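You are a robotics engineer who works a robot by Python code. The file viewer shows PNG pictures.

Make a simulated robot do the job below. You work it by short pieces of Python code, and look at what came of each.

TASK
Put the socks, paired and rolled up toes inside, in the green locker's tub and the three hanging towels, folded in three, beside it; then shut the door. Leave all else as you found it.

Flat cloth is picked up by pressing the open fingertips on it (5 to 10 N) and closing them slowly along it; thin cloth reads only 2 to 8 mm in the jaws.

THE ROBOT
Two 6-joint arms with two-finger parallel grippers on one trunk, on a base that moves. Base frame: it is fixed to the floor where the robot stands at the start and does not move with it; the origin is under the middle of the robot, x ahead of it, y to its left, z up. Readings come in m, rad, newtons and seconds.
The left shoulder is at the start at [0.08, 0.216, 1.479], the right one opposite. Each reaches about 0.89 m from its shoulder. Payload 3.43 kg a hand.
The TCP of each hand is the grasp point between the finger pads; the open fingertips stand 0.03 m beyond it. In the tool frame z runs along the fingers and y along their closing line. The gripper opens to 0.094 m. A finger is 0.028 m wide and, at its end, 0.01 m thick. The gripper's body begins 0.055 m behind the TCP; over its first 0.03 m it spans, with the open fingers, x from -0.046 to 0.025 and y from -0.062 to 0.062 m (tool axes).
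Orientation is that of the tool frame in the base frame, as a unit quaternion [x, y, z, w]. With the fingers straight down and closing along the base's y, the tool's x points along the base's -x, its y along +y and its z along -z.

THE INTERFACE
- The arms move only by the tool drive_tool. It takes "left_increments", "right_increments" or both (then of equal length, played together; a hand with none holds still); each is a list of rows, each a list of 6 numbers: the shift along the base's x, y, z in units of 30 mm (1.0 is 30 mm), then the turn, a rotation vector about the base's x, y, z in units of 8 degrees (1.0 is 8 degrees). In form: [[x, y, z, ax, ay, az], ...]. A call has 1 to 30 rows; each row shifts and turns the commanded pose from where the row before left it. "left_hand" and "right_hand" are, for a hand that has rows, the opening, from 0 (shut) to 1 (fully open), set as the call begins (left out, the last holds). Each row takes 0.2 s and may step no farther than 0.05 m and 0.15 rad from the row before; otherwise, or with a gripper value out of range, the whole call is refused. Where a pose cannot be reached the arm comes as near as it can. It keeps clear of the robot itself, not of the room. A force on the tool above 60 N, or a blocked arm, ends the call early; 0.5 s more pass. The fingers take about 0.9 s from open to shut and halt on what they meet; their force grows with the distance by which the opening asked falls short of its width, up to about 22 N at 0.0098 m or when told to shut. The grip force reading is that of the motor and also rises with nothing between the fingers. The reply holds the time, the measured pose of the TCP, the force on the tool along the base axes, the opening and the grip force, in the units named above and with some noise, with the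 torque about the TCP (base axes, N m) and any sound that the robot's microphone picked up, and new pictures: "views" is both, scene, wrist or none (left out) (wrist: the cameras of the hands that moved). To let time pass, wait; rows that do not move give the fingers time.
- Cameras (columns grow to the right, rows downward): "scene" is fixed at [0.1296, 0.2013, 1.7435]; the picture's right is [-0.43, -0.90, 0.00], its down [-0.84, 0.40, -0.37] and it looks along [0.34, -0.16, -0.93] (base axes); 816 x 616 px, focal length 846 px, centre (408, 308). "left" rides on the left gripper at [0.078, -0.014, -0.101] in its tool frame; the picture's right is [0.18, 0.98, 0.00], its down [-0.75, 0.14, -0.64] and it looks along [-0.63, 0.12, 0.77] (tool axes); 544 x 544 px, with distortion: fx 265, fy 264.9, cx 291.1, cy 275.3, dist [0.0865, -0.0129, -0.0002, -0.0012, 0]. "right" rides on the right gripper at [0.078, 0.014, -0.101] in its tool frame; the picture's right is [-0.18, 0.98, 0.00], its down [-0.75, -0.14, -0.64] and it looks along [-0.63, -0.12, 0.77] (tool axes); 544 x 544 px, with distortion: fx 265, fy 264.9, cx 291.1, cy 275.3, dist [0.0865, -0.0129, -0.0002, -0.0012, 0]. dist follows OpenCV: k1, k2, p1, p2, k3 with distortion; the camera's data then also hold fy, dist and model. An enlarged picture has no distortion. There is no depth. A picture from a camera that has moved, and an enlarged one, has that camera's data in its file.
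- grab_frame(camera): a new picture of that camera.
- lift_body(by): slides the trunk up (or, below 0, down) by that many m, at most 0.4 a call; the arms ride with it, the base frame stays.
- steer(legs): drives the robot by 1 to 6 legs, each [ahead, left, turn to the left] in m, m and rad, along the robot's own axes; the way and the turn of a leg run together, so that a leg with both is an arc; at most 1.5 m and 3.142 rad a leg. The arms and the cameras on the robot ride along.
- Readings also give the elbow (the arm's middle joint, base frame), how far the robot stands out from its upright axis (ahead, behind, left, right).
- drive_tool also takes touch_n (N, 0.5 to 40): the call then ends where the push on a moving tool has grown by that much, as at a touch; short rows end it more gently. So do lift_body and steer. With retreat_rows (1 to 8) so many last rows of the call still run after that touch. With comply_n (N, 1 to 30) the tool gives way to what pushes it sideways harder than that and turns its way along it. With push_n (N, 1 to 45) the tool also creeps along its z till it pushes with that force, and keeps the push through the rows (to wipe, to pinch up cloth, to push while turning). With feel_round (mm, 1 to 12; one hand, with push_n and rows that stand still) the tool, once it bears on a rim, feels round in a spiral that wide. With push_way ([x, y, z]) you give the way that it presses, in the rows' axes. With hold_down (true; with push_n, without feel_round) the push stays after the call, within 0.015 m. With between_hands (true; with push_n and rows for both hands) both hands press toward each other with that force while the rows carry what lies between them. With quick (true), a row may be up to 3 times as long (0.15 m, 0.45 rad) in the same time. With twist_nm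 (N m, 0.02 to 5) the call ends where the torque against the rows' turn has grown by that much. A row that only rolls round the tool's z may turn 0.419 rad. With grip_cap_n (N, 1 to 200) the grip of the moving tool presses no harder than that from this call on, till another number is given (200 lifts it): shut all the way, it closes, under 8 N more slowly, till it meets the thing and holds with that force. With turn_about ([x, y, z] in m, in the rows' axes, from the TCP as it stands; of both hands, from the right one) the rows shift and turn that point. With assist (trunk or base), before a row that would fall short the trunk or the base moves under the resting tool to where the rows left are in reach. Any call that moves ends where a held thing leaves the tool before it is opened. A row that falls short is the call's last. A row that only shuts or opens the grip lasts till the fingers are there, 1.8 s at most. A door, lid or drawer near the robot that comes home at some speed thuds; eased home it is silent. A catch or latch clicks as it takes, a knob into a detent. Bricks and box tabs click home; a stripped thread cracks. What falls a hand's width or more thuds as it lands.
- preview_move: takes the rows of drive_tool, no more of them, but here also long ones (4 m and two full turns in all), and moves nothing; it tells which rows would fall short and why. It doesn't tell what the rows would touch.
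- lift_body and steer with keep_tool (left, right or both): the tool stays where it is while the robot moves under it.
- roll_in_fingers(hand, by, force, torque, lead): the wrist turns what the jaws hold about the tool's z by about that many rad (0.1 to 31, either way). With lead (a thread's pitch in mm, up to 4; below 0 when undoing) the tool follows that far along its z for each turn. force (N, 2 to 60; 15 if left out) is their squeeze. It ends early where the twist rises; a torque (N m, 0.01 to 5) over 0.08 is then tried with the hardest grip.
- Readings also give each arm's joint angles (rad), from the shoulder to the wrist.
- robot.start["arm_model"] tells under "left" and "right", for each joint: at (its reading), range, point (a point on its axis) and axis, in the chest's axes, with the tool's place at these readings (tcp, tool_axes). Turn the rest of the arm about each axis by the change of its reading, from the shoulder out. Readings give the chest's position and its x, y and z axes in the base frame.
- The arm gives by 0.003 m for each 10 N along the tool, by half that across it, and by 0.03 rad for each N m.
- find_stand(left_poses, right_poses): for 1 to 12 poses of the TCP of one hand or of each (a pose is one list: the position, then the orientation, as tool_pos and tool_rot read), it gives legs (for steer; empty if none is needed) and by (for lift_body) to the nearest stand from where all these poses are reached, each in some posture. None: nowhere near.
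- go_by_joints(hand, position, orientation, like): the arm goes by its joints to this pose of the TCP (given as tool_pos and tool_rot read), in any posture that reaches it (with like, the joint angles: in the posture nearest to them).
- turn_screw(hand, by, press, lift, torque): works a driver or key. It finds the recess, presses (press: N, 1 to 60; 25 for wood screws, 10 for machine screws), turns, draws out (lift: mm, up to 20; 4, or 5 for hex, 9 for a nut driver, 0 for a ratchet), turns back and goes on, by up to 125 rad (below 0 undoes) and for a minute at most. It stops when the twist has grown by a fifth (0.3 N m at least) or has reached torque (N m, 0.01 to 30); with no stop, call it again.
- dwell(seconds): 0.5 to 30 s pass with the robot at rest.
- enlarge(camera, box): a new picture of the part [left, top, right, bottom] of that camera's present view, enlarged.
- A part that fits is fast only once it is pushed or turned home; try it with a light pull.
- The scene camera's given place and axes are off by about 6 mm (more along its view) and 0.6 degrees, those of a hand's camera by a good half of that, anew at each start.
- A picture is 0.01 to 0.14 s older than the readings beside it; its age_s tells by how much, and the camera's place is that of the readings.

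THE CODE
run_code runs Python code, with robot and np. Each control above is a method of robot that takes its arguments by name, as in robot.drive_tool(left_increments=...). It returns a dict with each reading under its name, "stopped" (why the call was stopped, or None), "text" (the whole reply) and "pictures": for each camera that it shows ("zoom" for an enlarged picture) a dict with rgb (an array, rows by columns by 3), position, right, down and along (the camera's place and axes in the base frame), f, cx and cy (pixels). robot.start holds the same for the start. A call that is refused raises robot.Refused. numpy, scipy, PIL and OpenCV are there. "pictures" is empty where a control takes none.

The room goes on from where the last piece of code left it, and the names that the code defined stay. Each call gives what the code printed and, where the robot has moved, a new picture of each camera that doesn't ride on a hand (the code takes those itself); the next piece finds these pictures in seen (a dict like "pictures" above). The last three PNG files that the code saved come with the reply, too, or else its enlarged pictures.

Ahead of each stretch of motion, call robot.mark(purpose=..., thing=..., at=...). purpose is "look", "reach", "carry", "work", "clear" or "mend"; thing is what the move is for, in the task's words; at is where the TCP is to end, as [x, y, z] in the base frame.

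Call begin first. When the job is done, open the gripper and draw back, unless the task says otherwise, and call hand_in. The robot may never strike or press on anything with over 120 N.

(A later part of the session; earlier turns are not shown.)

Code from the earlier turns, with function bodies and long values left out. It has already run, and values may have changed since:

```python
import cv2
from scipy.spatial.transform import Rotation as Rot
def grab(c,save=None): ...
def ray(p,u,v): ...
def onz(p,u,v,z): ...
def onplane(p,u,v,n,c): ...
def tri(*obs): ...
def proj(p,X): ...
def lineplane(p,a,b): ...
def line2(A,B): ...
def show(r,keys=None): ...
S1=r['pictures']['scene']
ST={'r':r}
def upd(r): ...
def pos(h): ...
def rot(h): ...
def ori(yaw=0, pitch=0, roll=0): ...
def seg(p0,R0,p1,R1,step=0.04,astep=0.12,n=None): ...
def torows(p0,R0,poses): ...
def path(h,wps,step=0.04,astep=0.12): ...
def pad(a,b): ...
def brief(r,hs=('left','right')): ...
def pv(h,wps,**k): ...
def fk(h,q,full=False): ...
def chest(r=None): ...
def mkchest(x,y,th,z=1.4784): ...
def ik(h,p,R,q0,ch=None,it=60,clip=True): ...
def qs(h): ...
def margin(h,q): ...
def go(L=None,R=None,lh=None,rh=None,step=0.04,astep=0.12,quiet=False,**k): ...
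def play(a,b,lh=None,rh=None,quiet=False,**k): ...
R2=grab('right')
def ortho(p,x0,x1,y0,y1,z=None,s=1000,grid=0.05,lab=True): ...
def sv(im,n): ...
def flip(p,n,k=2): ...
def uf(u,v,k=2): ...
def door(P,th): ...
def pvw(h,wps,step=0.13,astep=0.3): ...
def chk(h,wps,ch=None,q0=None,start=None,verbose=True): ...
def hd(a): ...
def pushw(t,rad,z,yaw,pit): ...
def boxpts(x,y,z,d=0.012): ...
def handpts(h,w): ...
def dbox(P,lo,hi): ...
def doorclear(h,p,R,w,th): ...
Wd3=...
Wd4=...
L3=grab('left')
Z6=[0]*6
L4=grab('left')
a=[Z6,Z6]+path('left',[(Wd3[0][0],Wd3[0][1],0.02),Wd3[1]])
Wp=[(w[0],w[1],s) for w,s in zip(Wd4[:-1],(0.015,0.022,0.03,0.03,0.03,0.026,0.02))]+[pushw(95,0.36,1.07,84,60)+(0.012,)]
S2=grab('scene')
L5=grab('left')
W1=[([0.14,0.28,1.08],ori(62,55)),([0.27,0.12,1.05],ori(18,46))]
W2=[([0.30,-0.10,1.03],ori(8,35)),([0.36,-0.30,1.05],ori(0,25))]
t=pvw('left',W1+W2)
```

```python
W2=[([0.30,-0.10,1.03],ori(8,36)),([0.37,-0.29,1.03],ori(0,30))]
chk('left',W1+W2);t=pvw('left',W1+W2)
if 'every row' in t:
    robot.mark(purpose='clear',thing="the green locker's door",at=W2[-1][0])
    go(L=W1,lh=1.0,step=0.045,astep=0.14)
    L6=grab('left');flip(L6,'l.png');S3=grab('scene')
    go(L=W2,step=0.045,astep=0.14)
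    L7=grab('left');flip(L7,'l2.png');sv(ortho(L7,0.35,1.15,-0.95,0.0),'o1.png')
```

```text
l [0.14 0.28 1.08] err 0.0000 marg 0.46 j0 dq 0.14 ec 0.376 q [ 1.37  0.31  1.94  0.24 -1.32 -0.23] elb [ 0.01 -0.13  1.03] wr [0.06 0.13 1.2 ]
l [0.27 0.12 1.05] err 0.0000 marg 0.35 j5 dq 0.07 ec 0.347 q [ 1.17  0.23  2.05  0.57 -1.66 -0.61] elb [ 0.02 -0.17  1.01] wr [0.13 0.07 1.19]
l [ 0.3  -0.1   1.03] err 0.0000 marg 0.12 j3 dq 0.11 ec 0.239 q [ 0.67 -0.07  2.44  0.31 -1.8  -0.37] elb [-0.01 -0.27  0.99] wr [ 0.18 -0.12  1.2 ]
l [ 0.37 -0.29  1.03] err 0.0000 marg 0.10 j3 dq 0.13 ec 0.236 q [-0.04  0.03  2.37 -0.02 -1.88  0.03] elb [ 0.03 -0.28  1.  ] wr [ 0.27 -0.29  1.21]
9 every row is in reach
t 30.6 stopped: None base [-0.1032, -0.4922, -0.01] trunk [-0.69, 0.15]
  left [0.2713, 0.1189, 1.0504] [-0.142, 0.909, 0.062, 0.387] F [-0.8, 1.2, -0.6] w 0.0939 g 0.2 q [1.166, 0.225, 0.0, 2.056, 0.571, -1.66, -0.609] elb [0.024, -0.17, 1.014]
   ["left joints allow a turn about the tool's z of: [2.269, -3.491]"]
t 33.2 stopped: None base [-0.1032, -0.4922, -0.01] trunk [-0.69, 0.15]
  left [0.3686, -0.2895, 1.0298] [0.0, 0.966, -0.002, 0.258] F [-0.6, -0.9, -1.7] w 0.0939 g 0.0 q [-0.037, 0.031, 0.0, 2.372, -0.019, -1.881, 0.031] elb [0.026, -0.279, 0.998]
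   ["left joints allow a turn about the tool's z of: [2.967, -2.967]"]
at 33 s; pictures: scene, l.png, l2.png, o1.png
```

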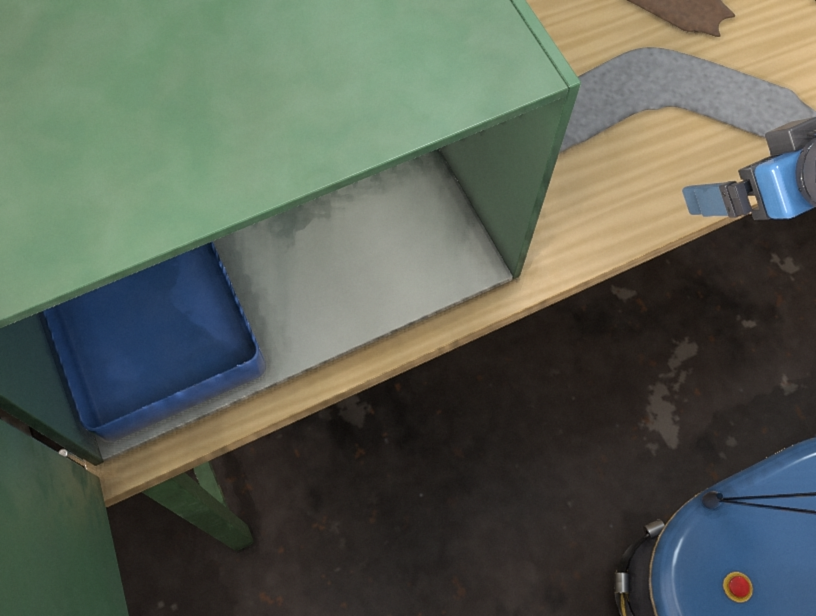

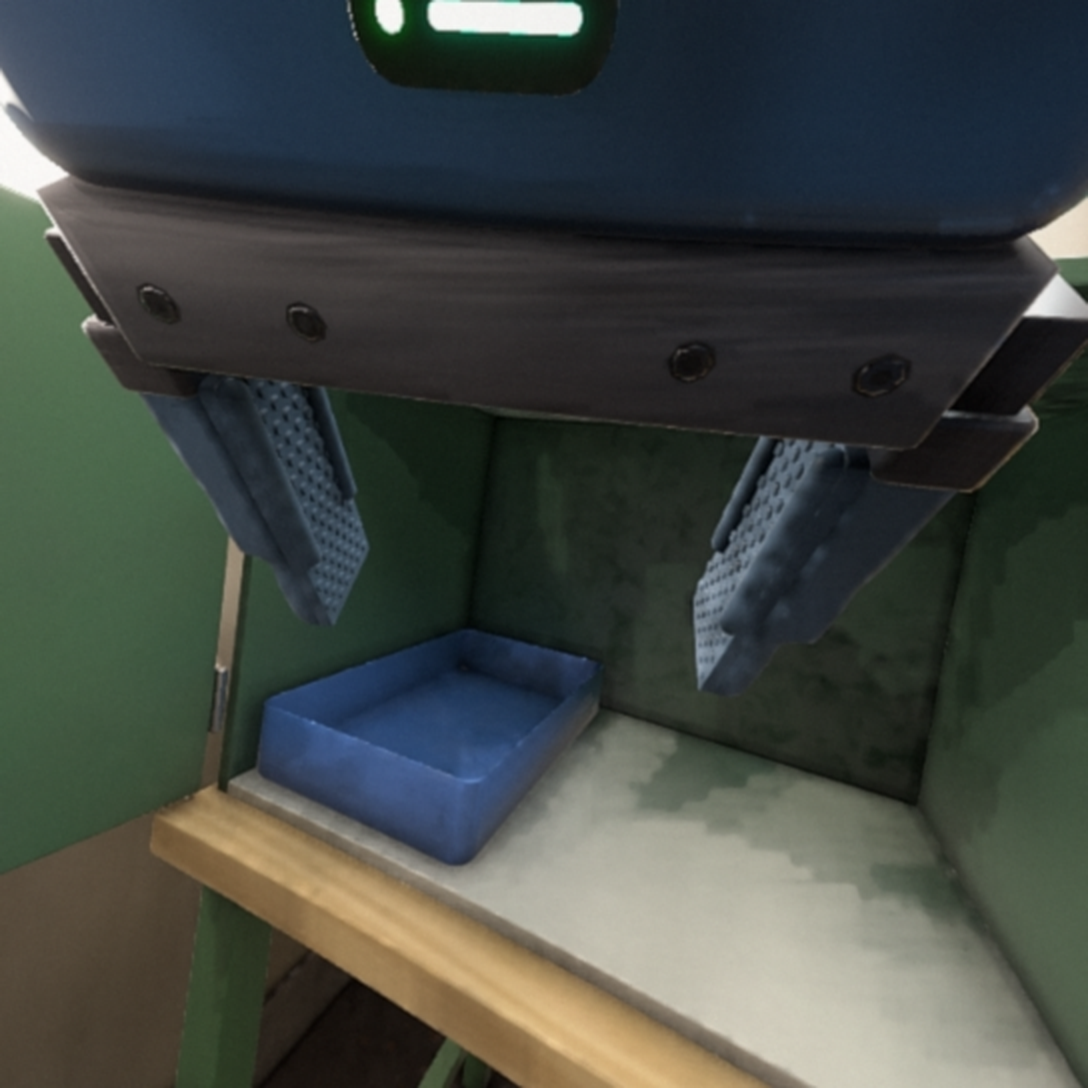

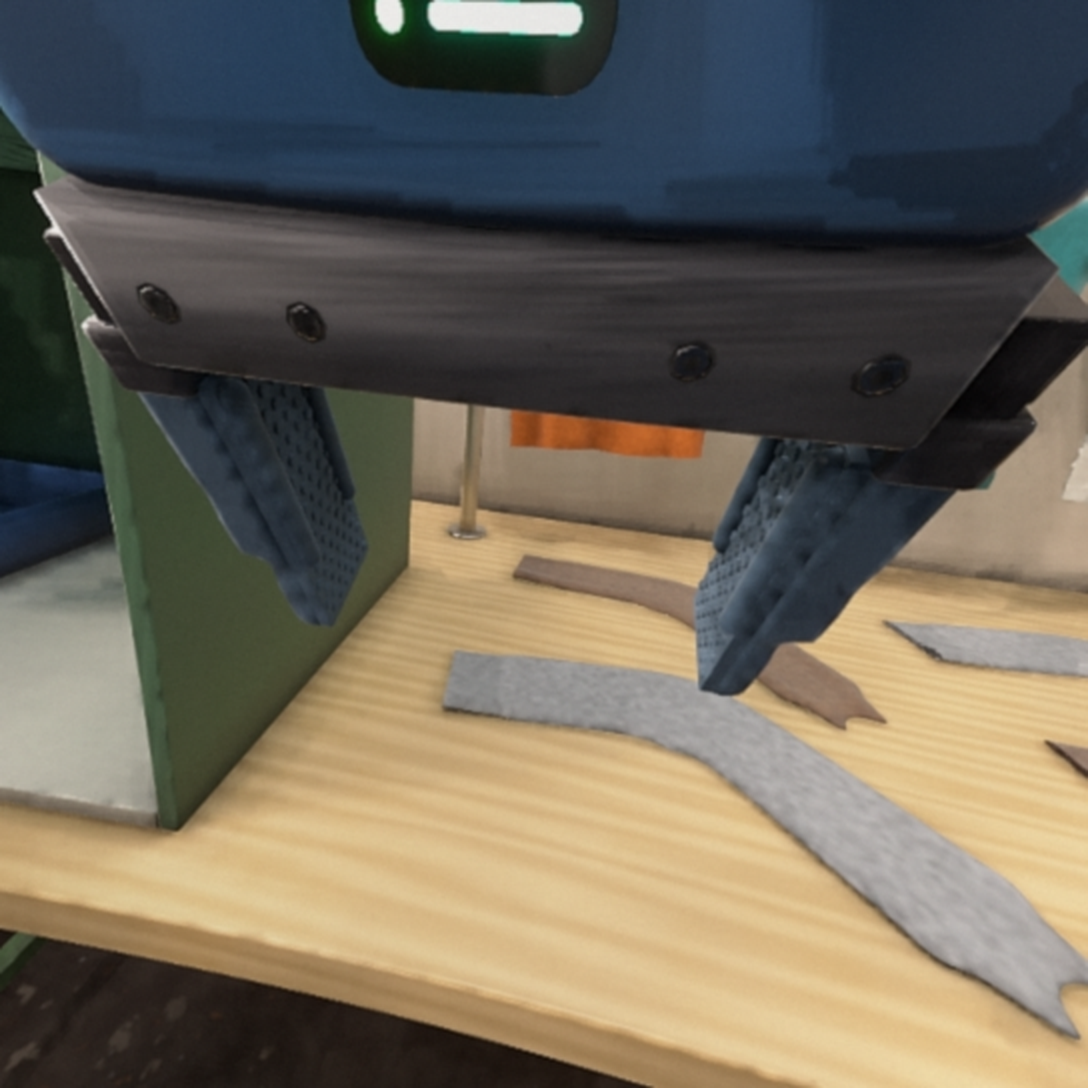

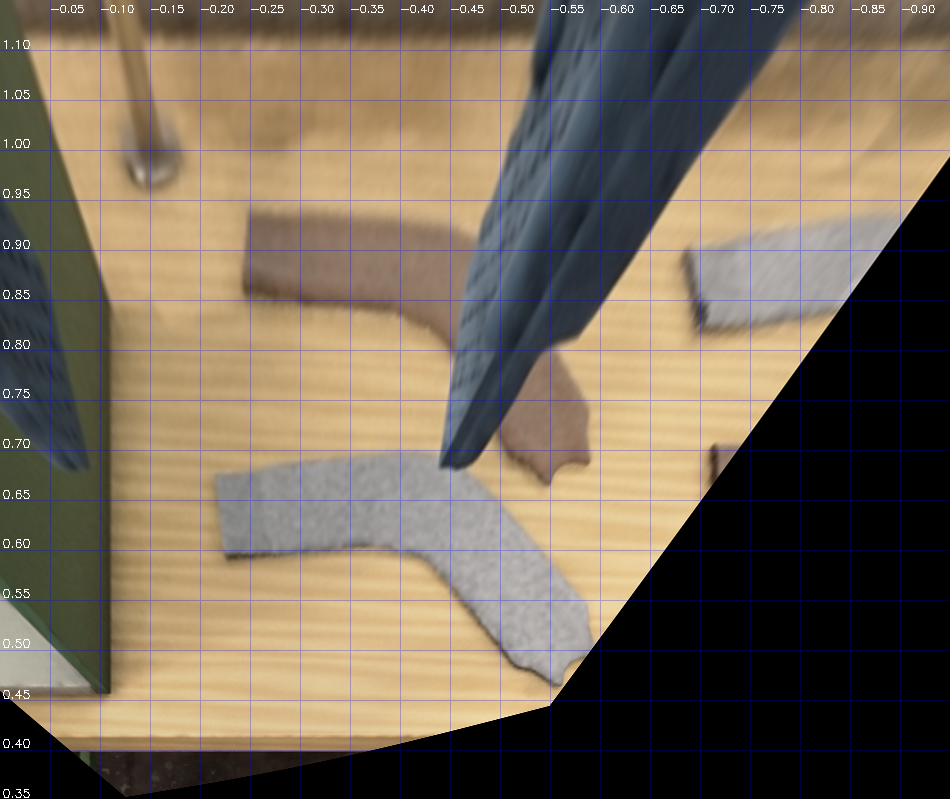

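```python
print('brownA toe1',tri((L7,*uf(843,729)),(R2,*uf(208,961)),(S3,719,36)))
print('brownA toe2',tri((L7,*uf(886,721)),(R2,*uf(263,908)),(S3,734,15)))
print('greyA toe1',tri((L7,*uf(1078,1038)),(S1,808,141)))
print('greyB cuff',tri((L7,*uf(886,621)),(R2,*uf(346,731))),tri((L7,*uf(940,660)),(R2,*uf(367,759))))
print('brownB cuff',tri((L7,*uf(1047,741)),(R2,*uf(402,830))))
print('locker corner',tri((L7,*uf(177,829)),(S3,520,279)))
print('tub rim FR',tri((L6,*uf(474,781)),(S3,254,357)),'FL',tri((L6,*uf(268,702)),(S3,88,428)))
for z in (0.808,):
  for n,(u,v) in dict(backR=(917,803),tubBR=(598,708),tubFR=(460,865),floorFL=(230,782)).items(): print(n,onz(L6,*uf(u,v),z))
print('tub back rim',onz(L6,*uf(467,629),0.865),onz(L6,*uf(601,661),0.865))
print('left post',onz(L7,*uf(467,533),0.803),tri((L7,*uf(467,533)),(L3,*uf(715,713))))
print('orange BL',tri((L7,*uf(512,446)),(L3,*uf(779,608)),(L4,*uf(786,606))),'BR',tri((L7,*uf(702,458)),(L3,*uf(1076,644)),(L4,*uf(1036,637)),(R2,*uf(110,647))))
print('orange top',onplane(L3,*uf(1030,350),[1,0,0],0.97),onplane(L4,*uf(1030,390),[1,0,0],0.97))
```

```text
brownA toe1 (array([ 0.654 , -0.5342,  0.799 ]), [0.0091, 0.0015, 0.0085])
brownA toe2 (array([ 0.6741, -0.5723,  0.8015]), [0.0095, 0.0008, 0.0092])
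greyA toe1 (array([ 0.4576, -0.5427,  0.8035]), [0.0094, 0.0094])
greyB cuff (array([ 0.856 , -0.6636,  0.8135]), [0.0022, 0.0022]) (array([ 0.7887, -0.6783,  0.813 ]), [0.0005, 0.0005])
brownB cuff (array([ 0.6775, -0.6906,  0.8126]), [0.0009, 0.0009])
locker corner (array([ 0.4549, -0.106 ,  0.7925]), [0.0049, 0.0049])
tub rim FR (array([0.472 , 0.2195, 0.8675]), [0.008, 0.008]) FL (array([0.4724, 0.4108, 0.8686]), [0.0043, 0.0043])
backR [ 0.8432 -0.1111  0.808 ]
tubBR [0.83   0.2135 0.808 ]
tubFR [0.4786 0.2162 0.808 ]
floorFL [0.4562 0.4167 0.808 ]
tub back rim [0.8306 0.4176 0.865 ] [0.8431 0.2209 0.865 ]
left post [ 0.9724 -0.1574  0.803 ] (array([ 0.9453, -0.1634,  0.8113]), [0.002, 0.002])
orange BL (array([ 0.9555, -0.2138,  0.942 ]), [0.0007, 0.0003, 0.0004]) BR (array([ 0.947 , -0.4515,  0.9563]), [0.0033, 0.0007, 0.0018, 0.0016])
orange top [ 0.97   -0.3882  1.2358] [ 0.97   -0.4141  1.2343]
at 33 s; pictures: none, as the robot has not moved
```

```python
a=ortho(R2,0.40,1.0,-1.15,-0.15,z=0.807,s=1200);b=ortho(L7,0.40,1.0,-1.15,-0.15,z=0.809,s=1200)
sv(np.vstack([a,b]),'o1.png')
def feas(h,p,R,ch):
    cp,cR=ch;s=cp+cR@np.array([0.08,0.2156 if h=='left' else -0.2156,0]);w=np.array(p)-0.205*R.apply([0,0,1]);d=cR.T@(w-s)
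    q0=np.array([np.arctan2(d[1],d[0])*(1 if h=='left' else -1),0.3,0,1.6,0,-1.5,0])
    q,e=ik(h,p,R,q0,ch);pts=fk(h,q,True)[2]
    return e,margin(h,q),np.hypot(*pts[3][:2]),q
KP=[('left',[.875,-.29,.83],ori(0,4)),('right',[.72,-.515,.83],ori(-58,0)),('left',[.645,-.745,.83],ori(0,0)),('right',[.515,-.985,.83],ori(-58,0)),
('left',[.84,-.725,.83],ori(5,4)),('right',[.76,-.975,.83],ori(-45,0)),('left',[.63,-.265,.83],ori(5,0)),('right',[.52,-.515,.83],ori(-45,0))]
for bx,by,z in [(0.2,-0.64,1.358),(0.22,-0.66,1.358),(0.2,-0.66,1.32),(0.17,-0.66,1.28)]:
    print(bx,by,z,[('%.3f %.2f j%d %.2f'%(f[0],f[1][0],f[1][1],f[2])) for f in [feas(h,p,R,mkchest(bx,by,0,z)) for h,p,R in KP]])
```

```text
0.2 -0.64 1.358 ['0.000 0.44 j3 0.47', '0.000 0.48 j5 0.28', '0.000 0.32 j5 0.23', '0.000 0.20 j5 0.20', '0.019 0.37 j3 0.36', '0.000 0.33 j5 0.36', '0.000 0.21 j5 0.28', '0.000 0.23 j5 0.19']
0.22 -0.66 1.358 ['0.000 0.65 j3 0.45', '0.000 0.47 j5 0.27', '0.000 0.28 j5 0.22', '0.000 0.22 j5 0.18', '0.000 0.43 j3 0.35', '0.000 0.29 j5 0.34', '0.000 0.21 j5 0.28', '0.000 0.24 j5 0.18']
0.2 -0.66 1.32 ['0.000 0.58 j5 0.46', '0.000 0.38 j5 0.28', '0.000 0.18 j5 0.23', '0.000 0.08 j5 0.20', '0.000 0.46 j3 0.36', '0.000 0.21 j5 0.35', '0.000 0.10 j5 0.30', '0.000 0.13 j5 0.19']
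0.17 -0.66 1.28 ['0.000 0.49 j3 0.49', '0.000 0.33 j5 0.30', '0.000 0.10 j5 0.25', '0.023 0.00 j5 0.22', '0.002 0.15 j3 0.39', '0.000 0.14 j5 0.38', '0.000 0.00 j5 0.32', '0.000 0.04 j5 0.19']
at 33 s; pictures: o1.png
```

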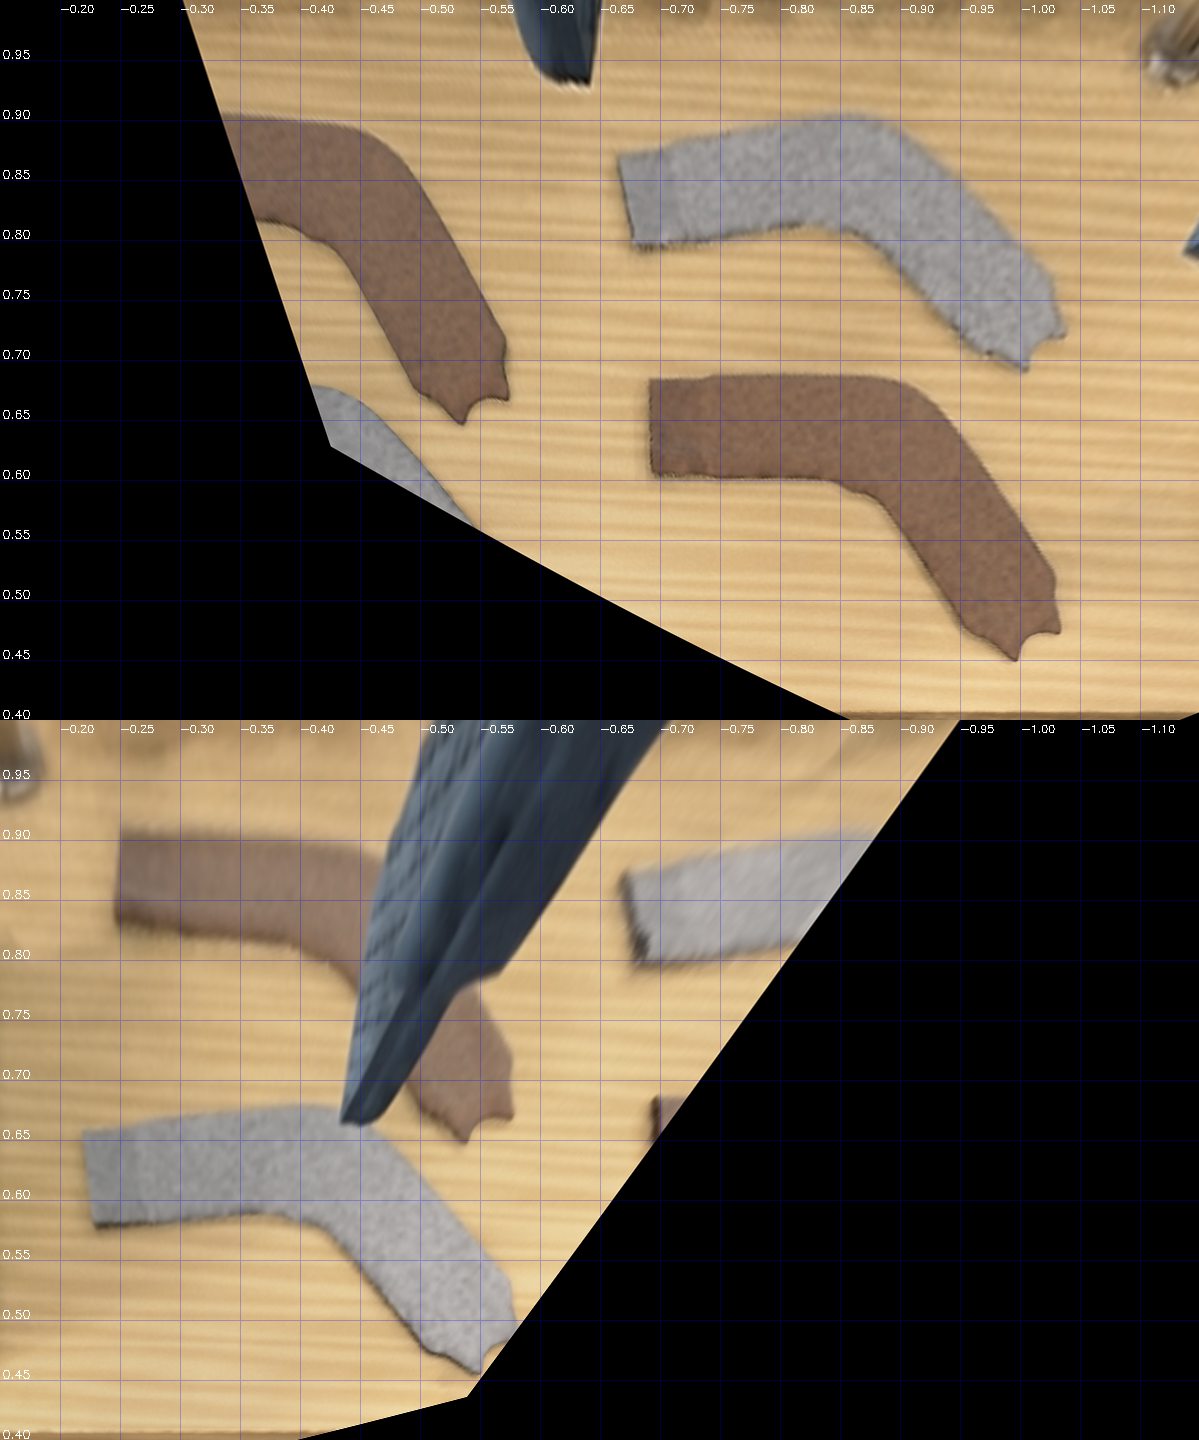

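```python
def drive_to(x,y,th=0.0,**k):
    bx,by,_=ST['r']['robot x, y, heading'];cR=chest()[1];h0=ST['r']['robot x, y, heading'][2]+0.005
    d=Rot.from_euler('z',-(h0+(th-h0)/2)).apply([x-bx,y-by,0])
    r=upd(robot.steer(legs=[[float(d[0]),float(d[1]),float(th-h0) if abs(th-h0)>0.03 else 0.0]],**k));brief(r);return r
def frame(cuff,toe):
    cuff=np.array(cuff,float);d=np.array(toe)-cuff;return cuff,np.degrees(np.arctan2(d[1],d[0]))+119.4
def sockpt(F,p,z=0.0):
    c,a=F;v=Rot.from_euler('z',a,degrees=True).apply([p[0],p[1],0]);return np.array([c[0]+v[0],c[1]+v[1],z])
BA=frame([.869,-.247],[.657,-.555]);BB=frame([.644,-.691],[.4615,-1.015]);GB=frame([.832,-.6715],[.7055,-1.0225]);GA=frame([.6165,-.223],[.469,-.566])
PC=np.array([0.0,-0.045]);PT=np.array([-0.1825,-0.324])+0.06*hd(35)[:2]
print(BA,BB,GB,GA,sockpt(BA,PC),sockpt(BA,PT))
robot.mark(purpose='reach',thing='the far brown sock',at=list(sockpt(BA,PC,0.837)))
drive_to(0.21,-0.66)
L8=grab('left');R8=grab('right');flip(L8,'l.png');flip(R8,'r.png')
```

```text
(array([ 0.869, -0.247]), np.float64(-5.140090907070871)) (array([ 0.644, -0.691]), np.float64(0.00867389559984133)) (array([ 0.832 , -0.6715]), np.float64(9.580895146966611)) (array([ 0.6165, -0.223 ]), np.float64(6.1308854395708465)) [ 0.865  -0.2918  0.    ] [ 0.7102 -0.5235  0.    ]
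t 36.6 stopped: None base [0.2183, -0.6646, -0.003] trunk [-0.69, 0.15]
  left [0.6931, -0.4577, 1.0303] [-0.002, 0.966, -0.001, 0.259] F [-1.0, 0.6, -1.8] w 0.0939 g 0.0 q [-0.037, 0.033, 0.0, 2.372, -0.019, -1.881, 0.031] elb [0.351, -0.449, 0.998]
  right [0.6964, -0.8677, 1.0507] [0.124, 0.951, -0.037, 0.282] F [-0.8, 1.3, -1.2] w 0.094 g 0.1 q [-0.136, 0.068, 0.0, 2.389, -0.225, -1.911, 0.26] elb [0.362, -0.87, 1.0]
at 37 s; pictures: scene, l.png, r.png
```

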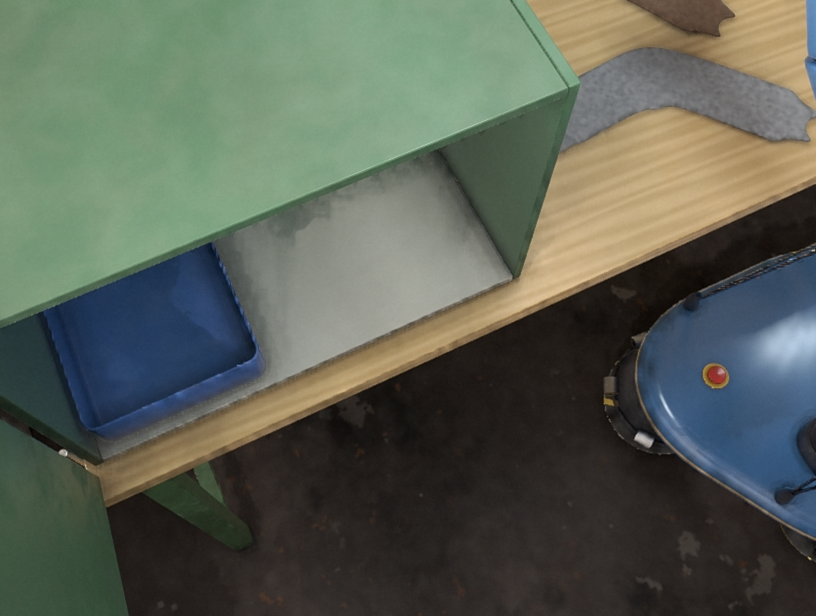

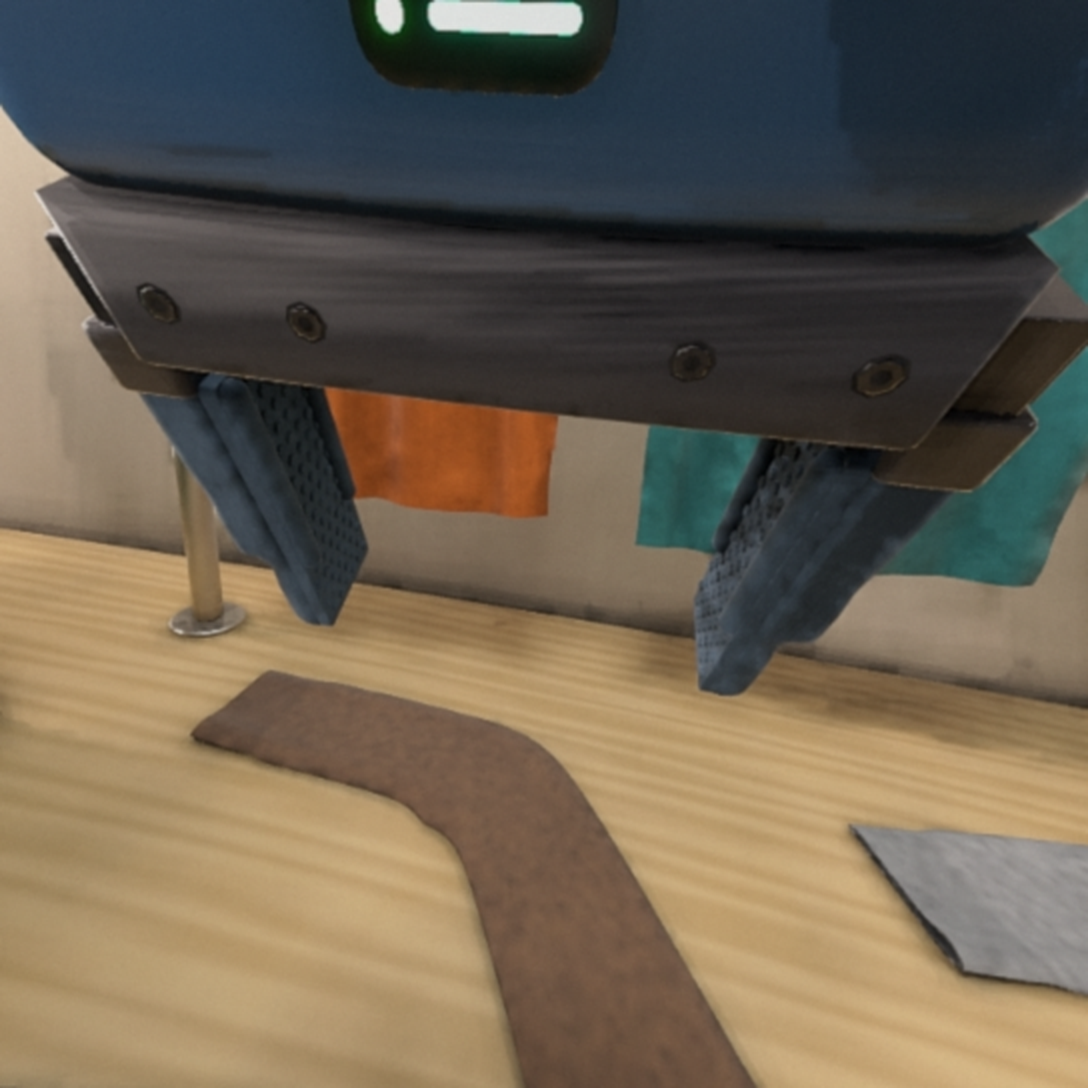

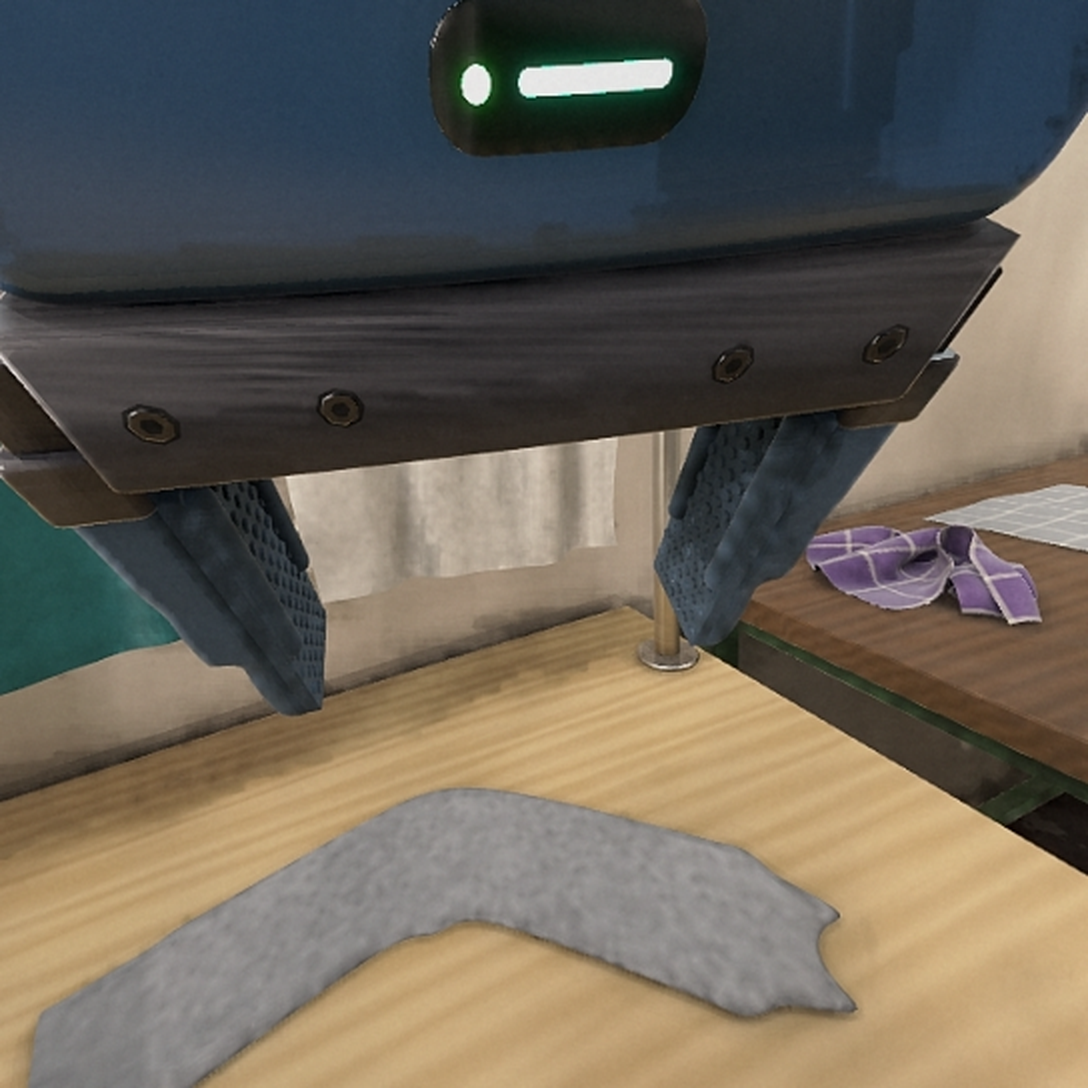

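```python
print('BA cuff',tri((L8,*uf(270,671)),(L7,*uf(525,556))),tri((L8,*uf(192,735)),(L7,*uf(514,575))))
print('GB cuff',tri((L8,*uf(850,825)),(L7,*uf(886,621))),tri((L8,*uf(964,972)),(L7,*uf(940,660))))
print('GB toe',tri((R8,*uf(840,916)),(R2,*uf(669,692))),tri((R8,*uf(857,1010)),(R2,*uf(665,713))))
print('posts',tri((L8,*uf(206,620)),(L7,*uf(467,533))),tri((R8,*uf(668,657)),(R2,*uf(617,606))))
print('orange BR',tri((L8,*uf(547,516)),(L7,*uf(702,458)),(R2,*uf(110,647))))
print('teal BR',tri((L8,*uf(1031,585)),(R2,*uf(388,580))),'BL',onplane(L8,*uf(637,544),[1,0,0],0.95))
print('white BR',tri((R8,*uf(616,545)),(R2,*uf(585,540))))
yl=BA[1];yr=-55+BA[1]
WL=[(sockpt(BA,PC,0.92)-[0.03,0,0],ori(yl,12)),(sockpt(BA,PC,0.865),ori(yl,2))]
WR=[(sockpt(BA,PT,0.93)-[0.01,0.04,0],ori(yr+8,6)),(sockpt(BA,PT,0.865),ori(yr,0))]
chk('left',WL);chk('right',WR)
a,b=pad(path('left',WL),path('right',WR));print(robot.preview_move(left_increments=a,right_increments=b)['text'])
```

```text
BA cuff (array([ 0.9129, -0.251 ,  0.806 ]), [0.0013, 0.0013]) (array([ 0.8326, -0.2472,  0.8116]), [0.0004, 0.0004])
GB cuff (array([ 0.8756, -0.6719,  0.8074]), [0.0016, 0.0016]) (array([ 0.7991, -0.6863,  0.8074]), [0.0003, 0.0003])
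GB toe (array([ 0.7262, -1.0427,  0.8005]), [0.0007, 0.0007]) (array([ 0.6963, -1.0108,  0.8007]), [0.0009, 0.0009])
posts (array([ 0.9642, -0.1584,  0.8078]), [0.0018, 0.0018]) (array([ 0.9672, -1.1381,  0.7983]), [0.0, 0.0])
orange BR (array([ 0.9397, -0.4537,  0.9594]), [0.0026, 0.0009, 0.0019])
teal BR (array([ 0.9448, -0.7568,  0.9563]), [0.0023, 0.0023]) BL [ 0.95   -0.5219  0.9468]
white BR (array([ 0.9588, -1.0771,  0.9344]), [0.0007, 0.0007])
l [ 0.835 -0.292  0.92 ] err 0.0000 marg 0.14 j5 dq 0.19 ec 0.262 q [ 0.31  0.49  1.4   0.08 -1.69 -0.38] elb [ 0.49 -0.38  1.06] wr [ 0.79 -0.29  1.12]
l [ 0.865 -0.292  0.865] err 0.0001 marg 0.37 j5 dq 0.29 ec 0.410 q [ 0.27  0.69  0.88  0.01 -1.55 -0.36] elb [ 0.55 -0.38  1.1 ] wr [ 0.86 -0.29  1.07]
r [ 0.7   -0.563  0.93 ] err 0.0107 marg 0.00 j5 dq 0.15 ec 0.239 q [-0.71  0.48  1.46 -0.11 -1.94  1.58] elb [ 0.45 -0.75  1.05] wr [ 0.69 -0.55  1.13]
r [ 0.71  -0.523  0.865] err 0.0000 marg 0.19 j5 dq 0.18 ec 0.251 q [-0.71  0.55  1.13  0.   -1.69  1.76] elb [ 0.47 -0.73  1.07] wr [ 0.71 -0.52  1.07]
right hand would fall short: row 4, 6 (row 4: joint 5 at its end (1 is at the shoulder); short by 0.012 m and 0.035 rad; no clear posture reaches the last pose from here; it does with the base 0.071 m ahead and 0.071 to the left; it does with the tool turned by [0.227, 0.122, 0.0] rad about the base axes; with assist the robot looks for a place from which the rows are in reach)
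at 37 s; pictures: scene
```

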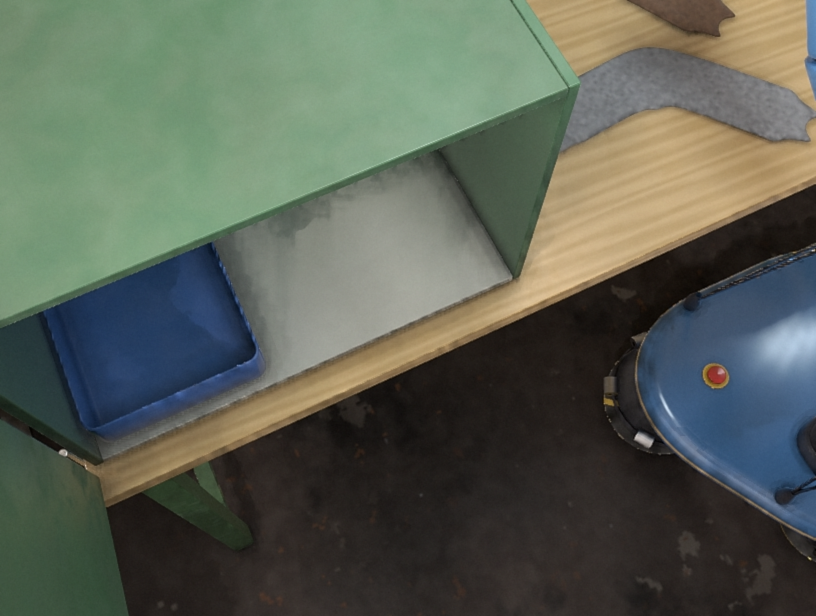

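```python
def shoulder(h,ch=None):
    cp,cR=ch or chest();return cp+cR@np.array([0.08,0.2156 if h=='left' else -0.2156,0])
def lean(h,p,R,deg,ch=None):
    d=np.array(p)-shoulder(h,ch);d[2]=0;d/=np.linalg.norm(d);return Rot.from_rotvec(np.cross(d,[0,0,1])*np.radians(deg))*R
def poses(h,wps,step=0.04,astep=0.11,n=None,smooth=True):
    # waypoints -> evenly timed poses with rounded corners
    P=[pos(h)];Rs=[rot(h)];T=[0.0]
    for w in wps:
        p1=np.array(w[0],float);R1=w[1] if len(w)>1 and w[1] is not None else Rs[-1]
        dt=max(np.linalg.norm(p1-P[-1])/(w[2] if len(w)>2 else step),(R1*Rs[-1].inv()).magnitude()/astep,1e-3)
        P.append(p1);Rs.append(R1);T.append(T[-1]+dt)
    if n is None: return max(1,int(np.ceil(T[-1]-1e-6)))
    from scipy.spatial.transform import Slerp
    T=np.array(T);ts=np.clip(np.arange(1,n+1)/n*T[-1],0,T[-1]);P=np.array(P);sl=Slerp(T,Rot.concatenate(Rs))
    return [(np.array([np.interp(t,T,P[:,i]) for i in range(3)]),sl(t)) for t in ts]
def autolean(h,ps,mg=0.07):
    q=qs(h);need=[]
    for p,R in ps:
        for a in range(0,46,2):
            qn,e=ik(h,p,lean(h,p,R,a),q)
            if e<1e-3 and qn[5]>-2.007+mg and qn[3]<2.5656-0.03: break
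        else: a=0;qn,e=ik(h,p,R,q)
        q=qn;need.append(a)
    need=np.array(need,float)
    for i in range(1,len(need)): need[i]=max(need[i],need[i-1]-2.0) if i<len(need)-1 else need[i]
    for i in range(len(need)-2,-1,-1): need[i]=max(need[i],need[i+1]-2.0)
    return [(p,lean(h,p,R,a)) for (p,R),a in zip(ps,need)],need
def fixrows(rows):
    out=[]
    for r in rows:
        r=np.array(r);k=int(np.ceil(max(np.linalg.norm(r[:3])*0.03/0.0495,np.linalg.norm(r[3:])*np.radians(8)/0.148,1e-9)));out.append(k)
    return out
def plan(L=None,R=None,step=0.04,astep=0.11,al=True,n=None):
    W={h:w for h,w in(('left',L),('right',R)) if w}
    n=n or max(poses(h,w,step,astep) for h,w in W.items());rows={}
    for h,w in W.items():
        ps=poses(h,w,step,astep,n)
        if al:
            ps,need=autolean(h,ps)
            if need[-1]>0: print(h,'ends leaning by',need[-1])
        rows[h]=torows(pos(h),rot(h),ps)
    ks=np.max([fixrows(r) for r in rows.values()],0)
    for h in rows: rows[h]=[[x/k for x in r] for r,k in zip(rows[h],ks) for _ in range(k)]
    return rows.get('left'),rows.get('right')
def merge(rows,k):
    out=[]
    for i in range(0,len(rows),k):
        rs=np.array(rows[i:i+k],float);R=Rot.identity()
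        for r in rs: R=Rot.from_rotvec(r[3:]*np.radians(8))*R
        out.append([float(x) for x in np.r_[rs[:,:3].sum(0),R.as_rotvec()/np.radians(8)]])
    return out
def prev(a,b):
    n=len(a or b);k=int(np.ceil(n/30));kw={}
    if a: kw['left_increments']=merge(a,k)
    if b: kw['right_increments']=merge(b,k)
    t=robot.preview_move(**kw)['text'];ok='fall short' not in t
    if not ok: print('PREVIEW',n,t)
    return ok
def mv(L=None,R=None,lh=None,rh=None,step=0.04,astep=0.11,al=True,quiet=False,force=False,n=None,wait=0,**k):
    a,b=plan(L,R,step,astep,al,n)
    if not prev(a,b) and not force: raise RuntimeError('not in reach')
    if wait: a=a and [Z6]*wait+a;b=b and [Z6]*wait+b
    return play(a,b,lh,rh,quiet,**k)
def both(n='b.png',save=True):
    l=grab('left');r=grab('right')
    if save:
        im=np.hstack([l['rgb'][::-1,::-1][170:],r['rgb'][::-1,::-1][170:]]);sv(cv2.resize(im,None,fx=1.6,fy=1.6,interpolation=cv2.INTER_CUBIC),n)
    return l,r
BA=frame([.872,-.249],[.659,-.557]);yl=BA[1];yr=-55+BA[1]
WL=[(sockpt(BA,PC,0.92)-[0.03,0,0],ori(yl,12)),(sockpt(BA,PC,0.865),ori(yl,2))]
WR=[(sockpt(BA,PT,0.92)-[0.01,0.05,0],ori(yr+8,0)),(sockpt(BA,PT,0.865),ori(yr,0))]
mv(WL,WR,lh=0.55,rh=0.55)
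L9,R9=both()
sv(np.hstack([ortho(L9,0.75,0.98,-0.42,-0.18,z=0.806,s=2500,grid=0.02),ortho(R9,0.60,0.83,-0.64,-0.40,z=0.806,s=2500,grid=0.02)]),'o1.png')
```

```text
t 39.2 stopped: None base [0.2184, -0.6647, -0.003] trunk [-0.69, 0.15]
  left [0.8685, -0.2948, 0.8654] [0.044, 0.999, -0.001, 0.017] F [0.6, -0.4, -1.0] w 0.0516 g 0.0 q [0.269, 0.703, 0.0, 0.869, 0.012, -1.543, -0.356] elb [0.556, -0.378, 1.107]
  right [0.713, -0.5251, 0.8655] [0.502, 0.865, -0.002, 0.001] F [0.0, 2.8, -0.2] w 0.0522 g 0.0 q [-0.712, 0.56, 0.0, 1.124, -0.002, -1.688, 1.763] elb [0.471, -0.7331, 1.071]
   ["left joints allow a turn about the tool's z of: [2.618, -3.316]", "right joints allow a turn about the tool's z of: [1.222, -4.712]"]
at 39 s; pictures: scene, b.png, o1.png
```

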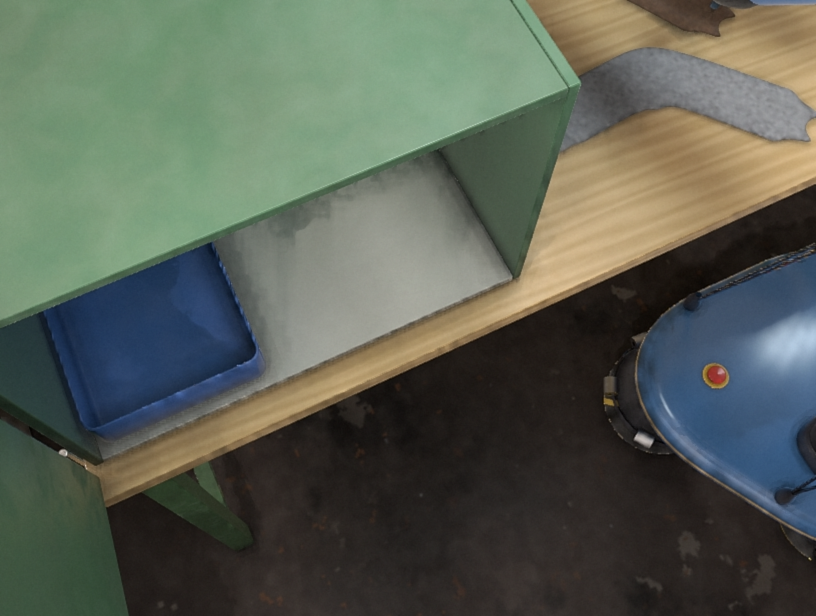

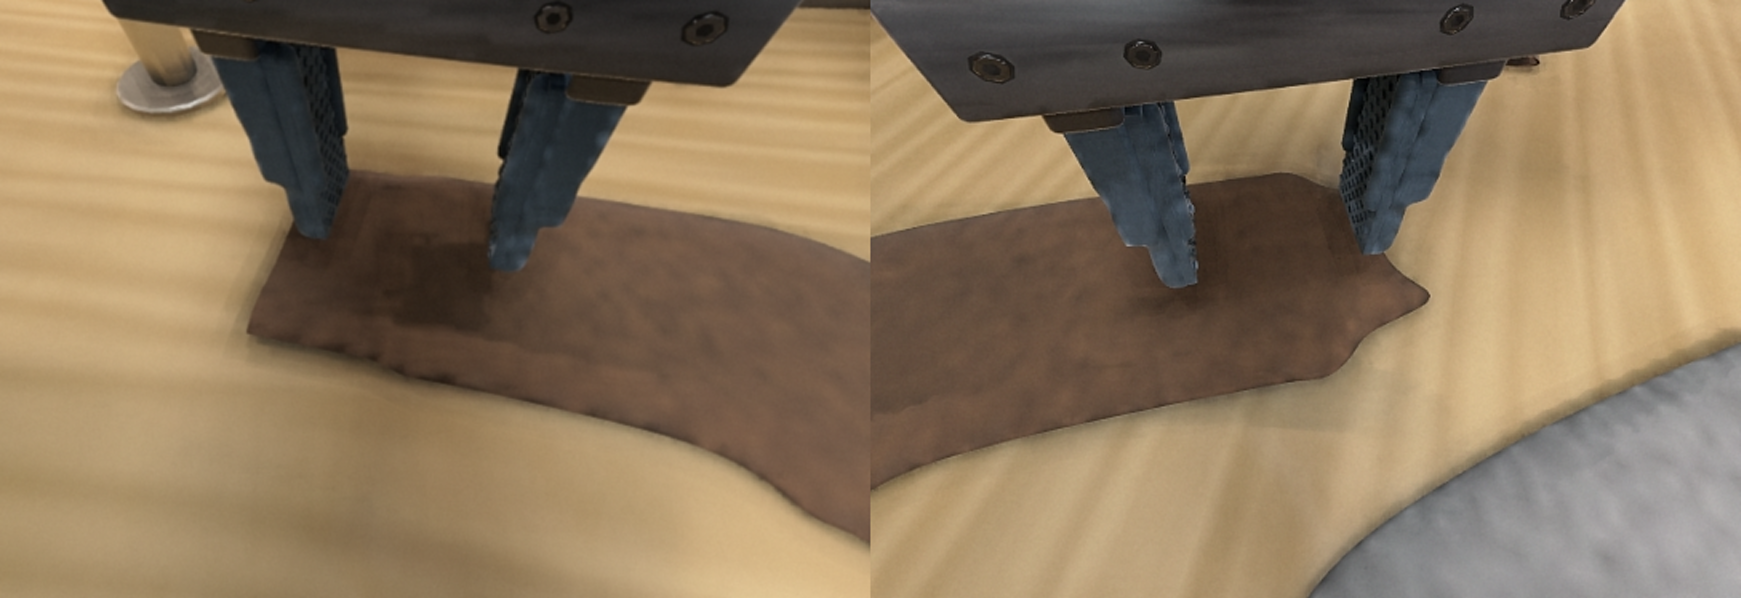

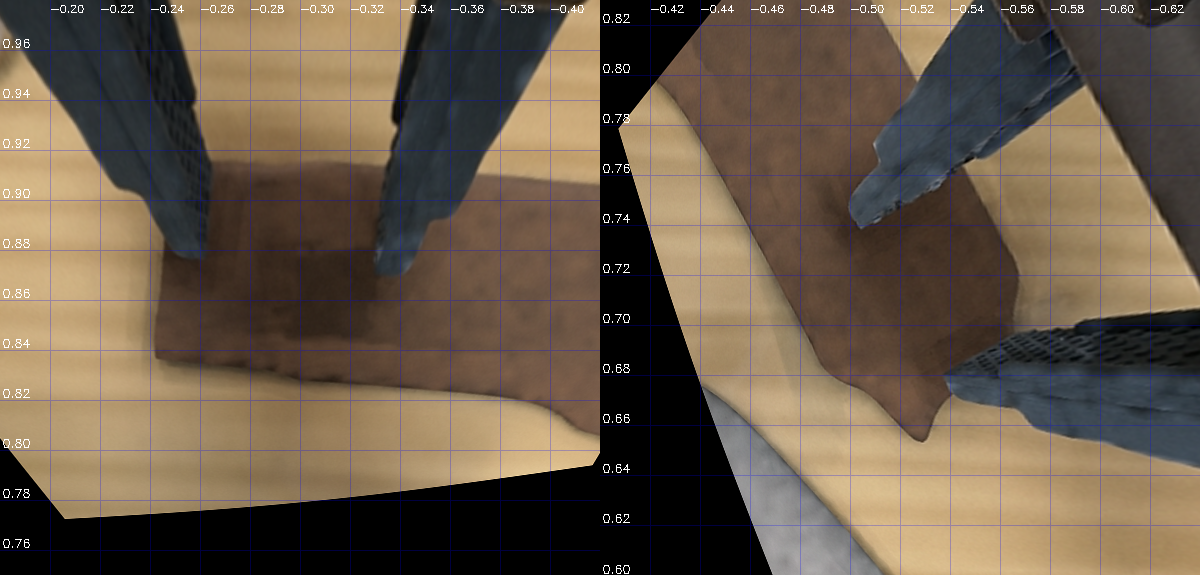

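```python
def R6(dx=0,dy=0,dz=0): return [dx/0.03,dy/0.03,dz/0.03,0,0,0]
mv([([0.872,-0.292,0.843],ori(yl,0),0.012)],[([0.713,-0.523,0.843],ori(yr,0),0.012)],quiet=True)
r=play([Z6]*4,[Z6]*4,push_n=7)
```

```text
t 41.5 stopped: None base [0.2184, -0.6647, -0.003] trunk [-0.69, 0.15]
  left [0.8724, -0.2917, 0.8328] [0.047, 0.999, -0.001, -0.001] F [-1.0, -1.4, 4.3] w 0.0516 g 0.0 q [0.269, 0.812, 0.0, 0.56, 0.0, -1.375, -0.361] elb [0.58, -0.371, 1.136]
  right [0.7134, -0.5239, 0.8321] [0.502, 0.865, 0.003, 0.001] F [-0.9, 2.5, 5.3] w 0.0521 g 0.0 q [-0.71, 0.565, 0.0, 1.009, 0.002, -1.569, 1.761] elb [0.472, -0.732, 1.073]
   ["left joints allow a turn about the tool's z of: [2.618, -3.316]", "right joints allow a turn about the tool's z of: [1.222, -4.712]"]
at 41 s; pictures: scene
```

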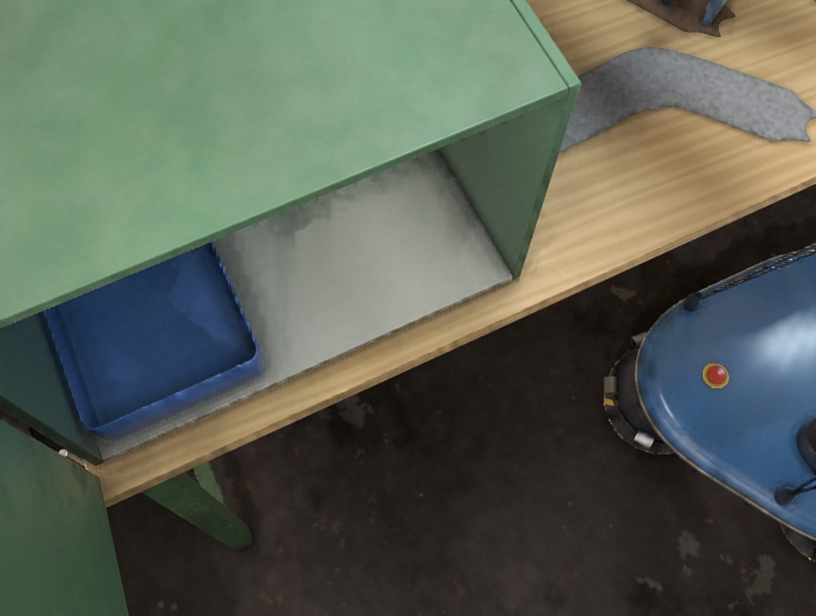

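```python
r=play([Z6]*6,[Z6]*6,lh=0.0,rh=0.0,push_n=6,grip_cap_n=15)
L9,R9=both()
```

```text
t 45.9 stopped: None base [0.2184, -0.6647, -0.003] trunk [-0.69, 0.15]
  left [0.8732, -0.2925, 0.8327] [0.047, 0.999, -0.001, 0.0] F [-0.7, -2.8, 6.9] w 0.0041 g 14.7 q [0.267, 0.819, 0.0, 0.545, 0.002, -1.365, -0.36] elb [0.582, -0.371, 1.138]
  right [0.7137, -0.5228, 0.8321] [0.502, 0.865, 0.005, -0.001] F [0.6, 4.8, 3.5] w 0.004 g 13.8 q [-0.71, 0.569, 0.0, 1.002, 0.007, -1.564, 1.763] elb [0.473, -0.731, 1.074]
   ["left joints allow a turn about the tool's z of: [2.618, -3.316]", "right joints allow a turn about the tool's z of: [1.222, -4.712]"]
at 46 s; pictures: scene, b.png
```

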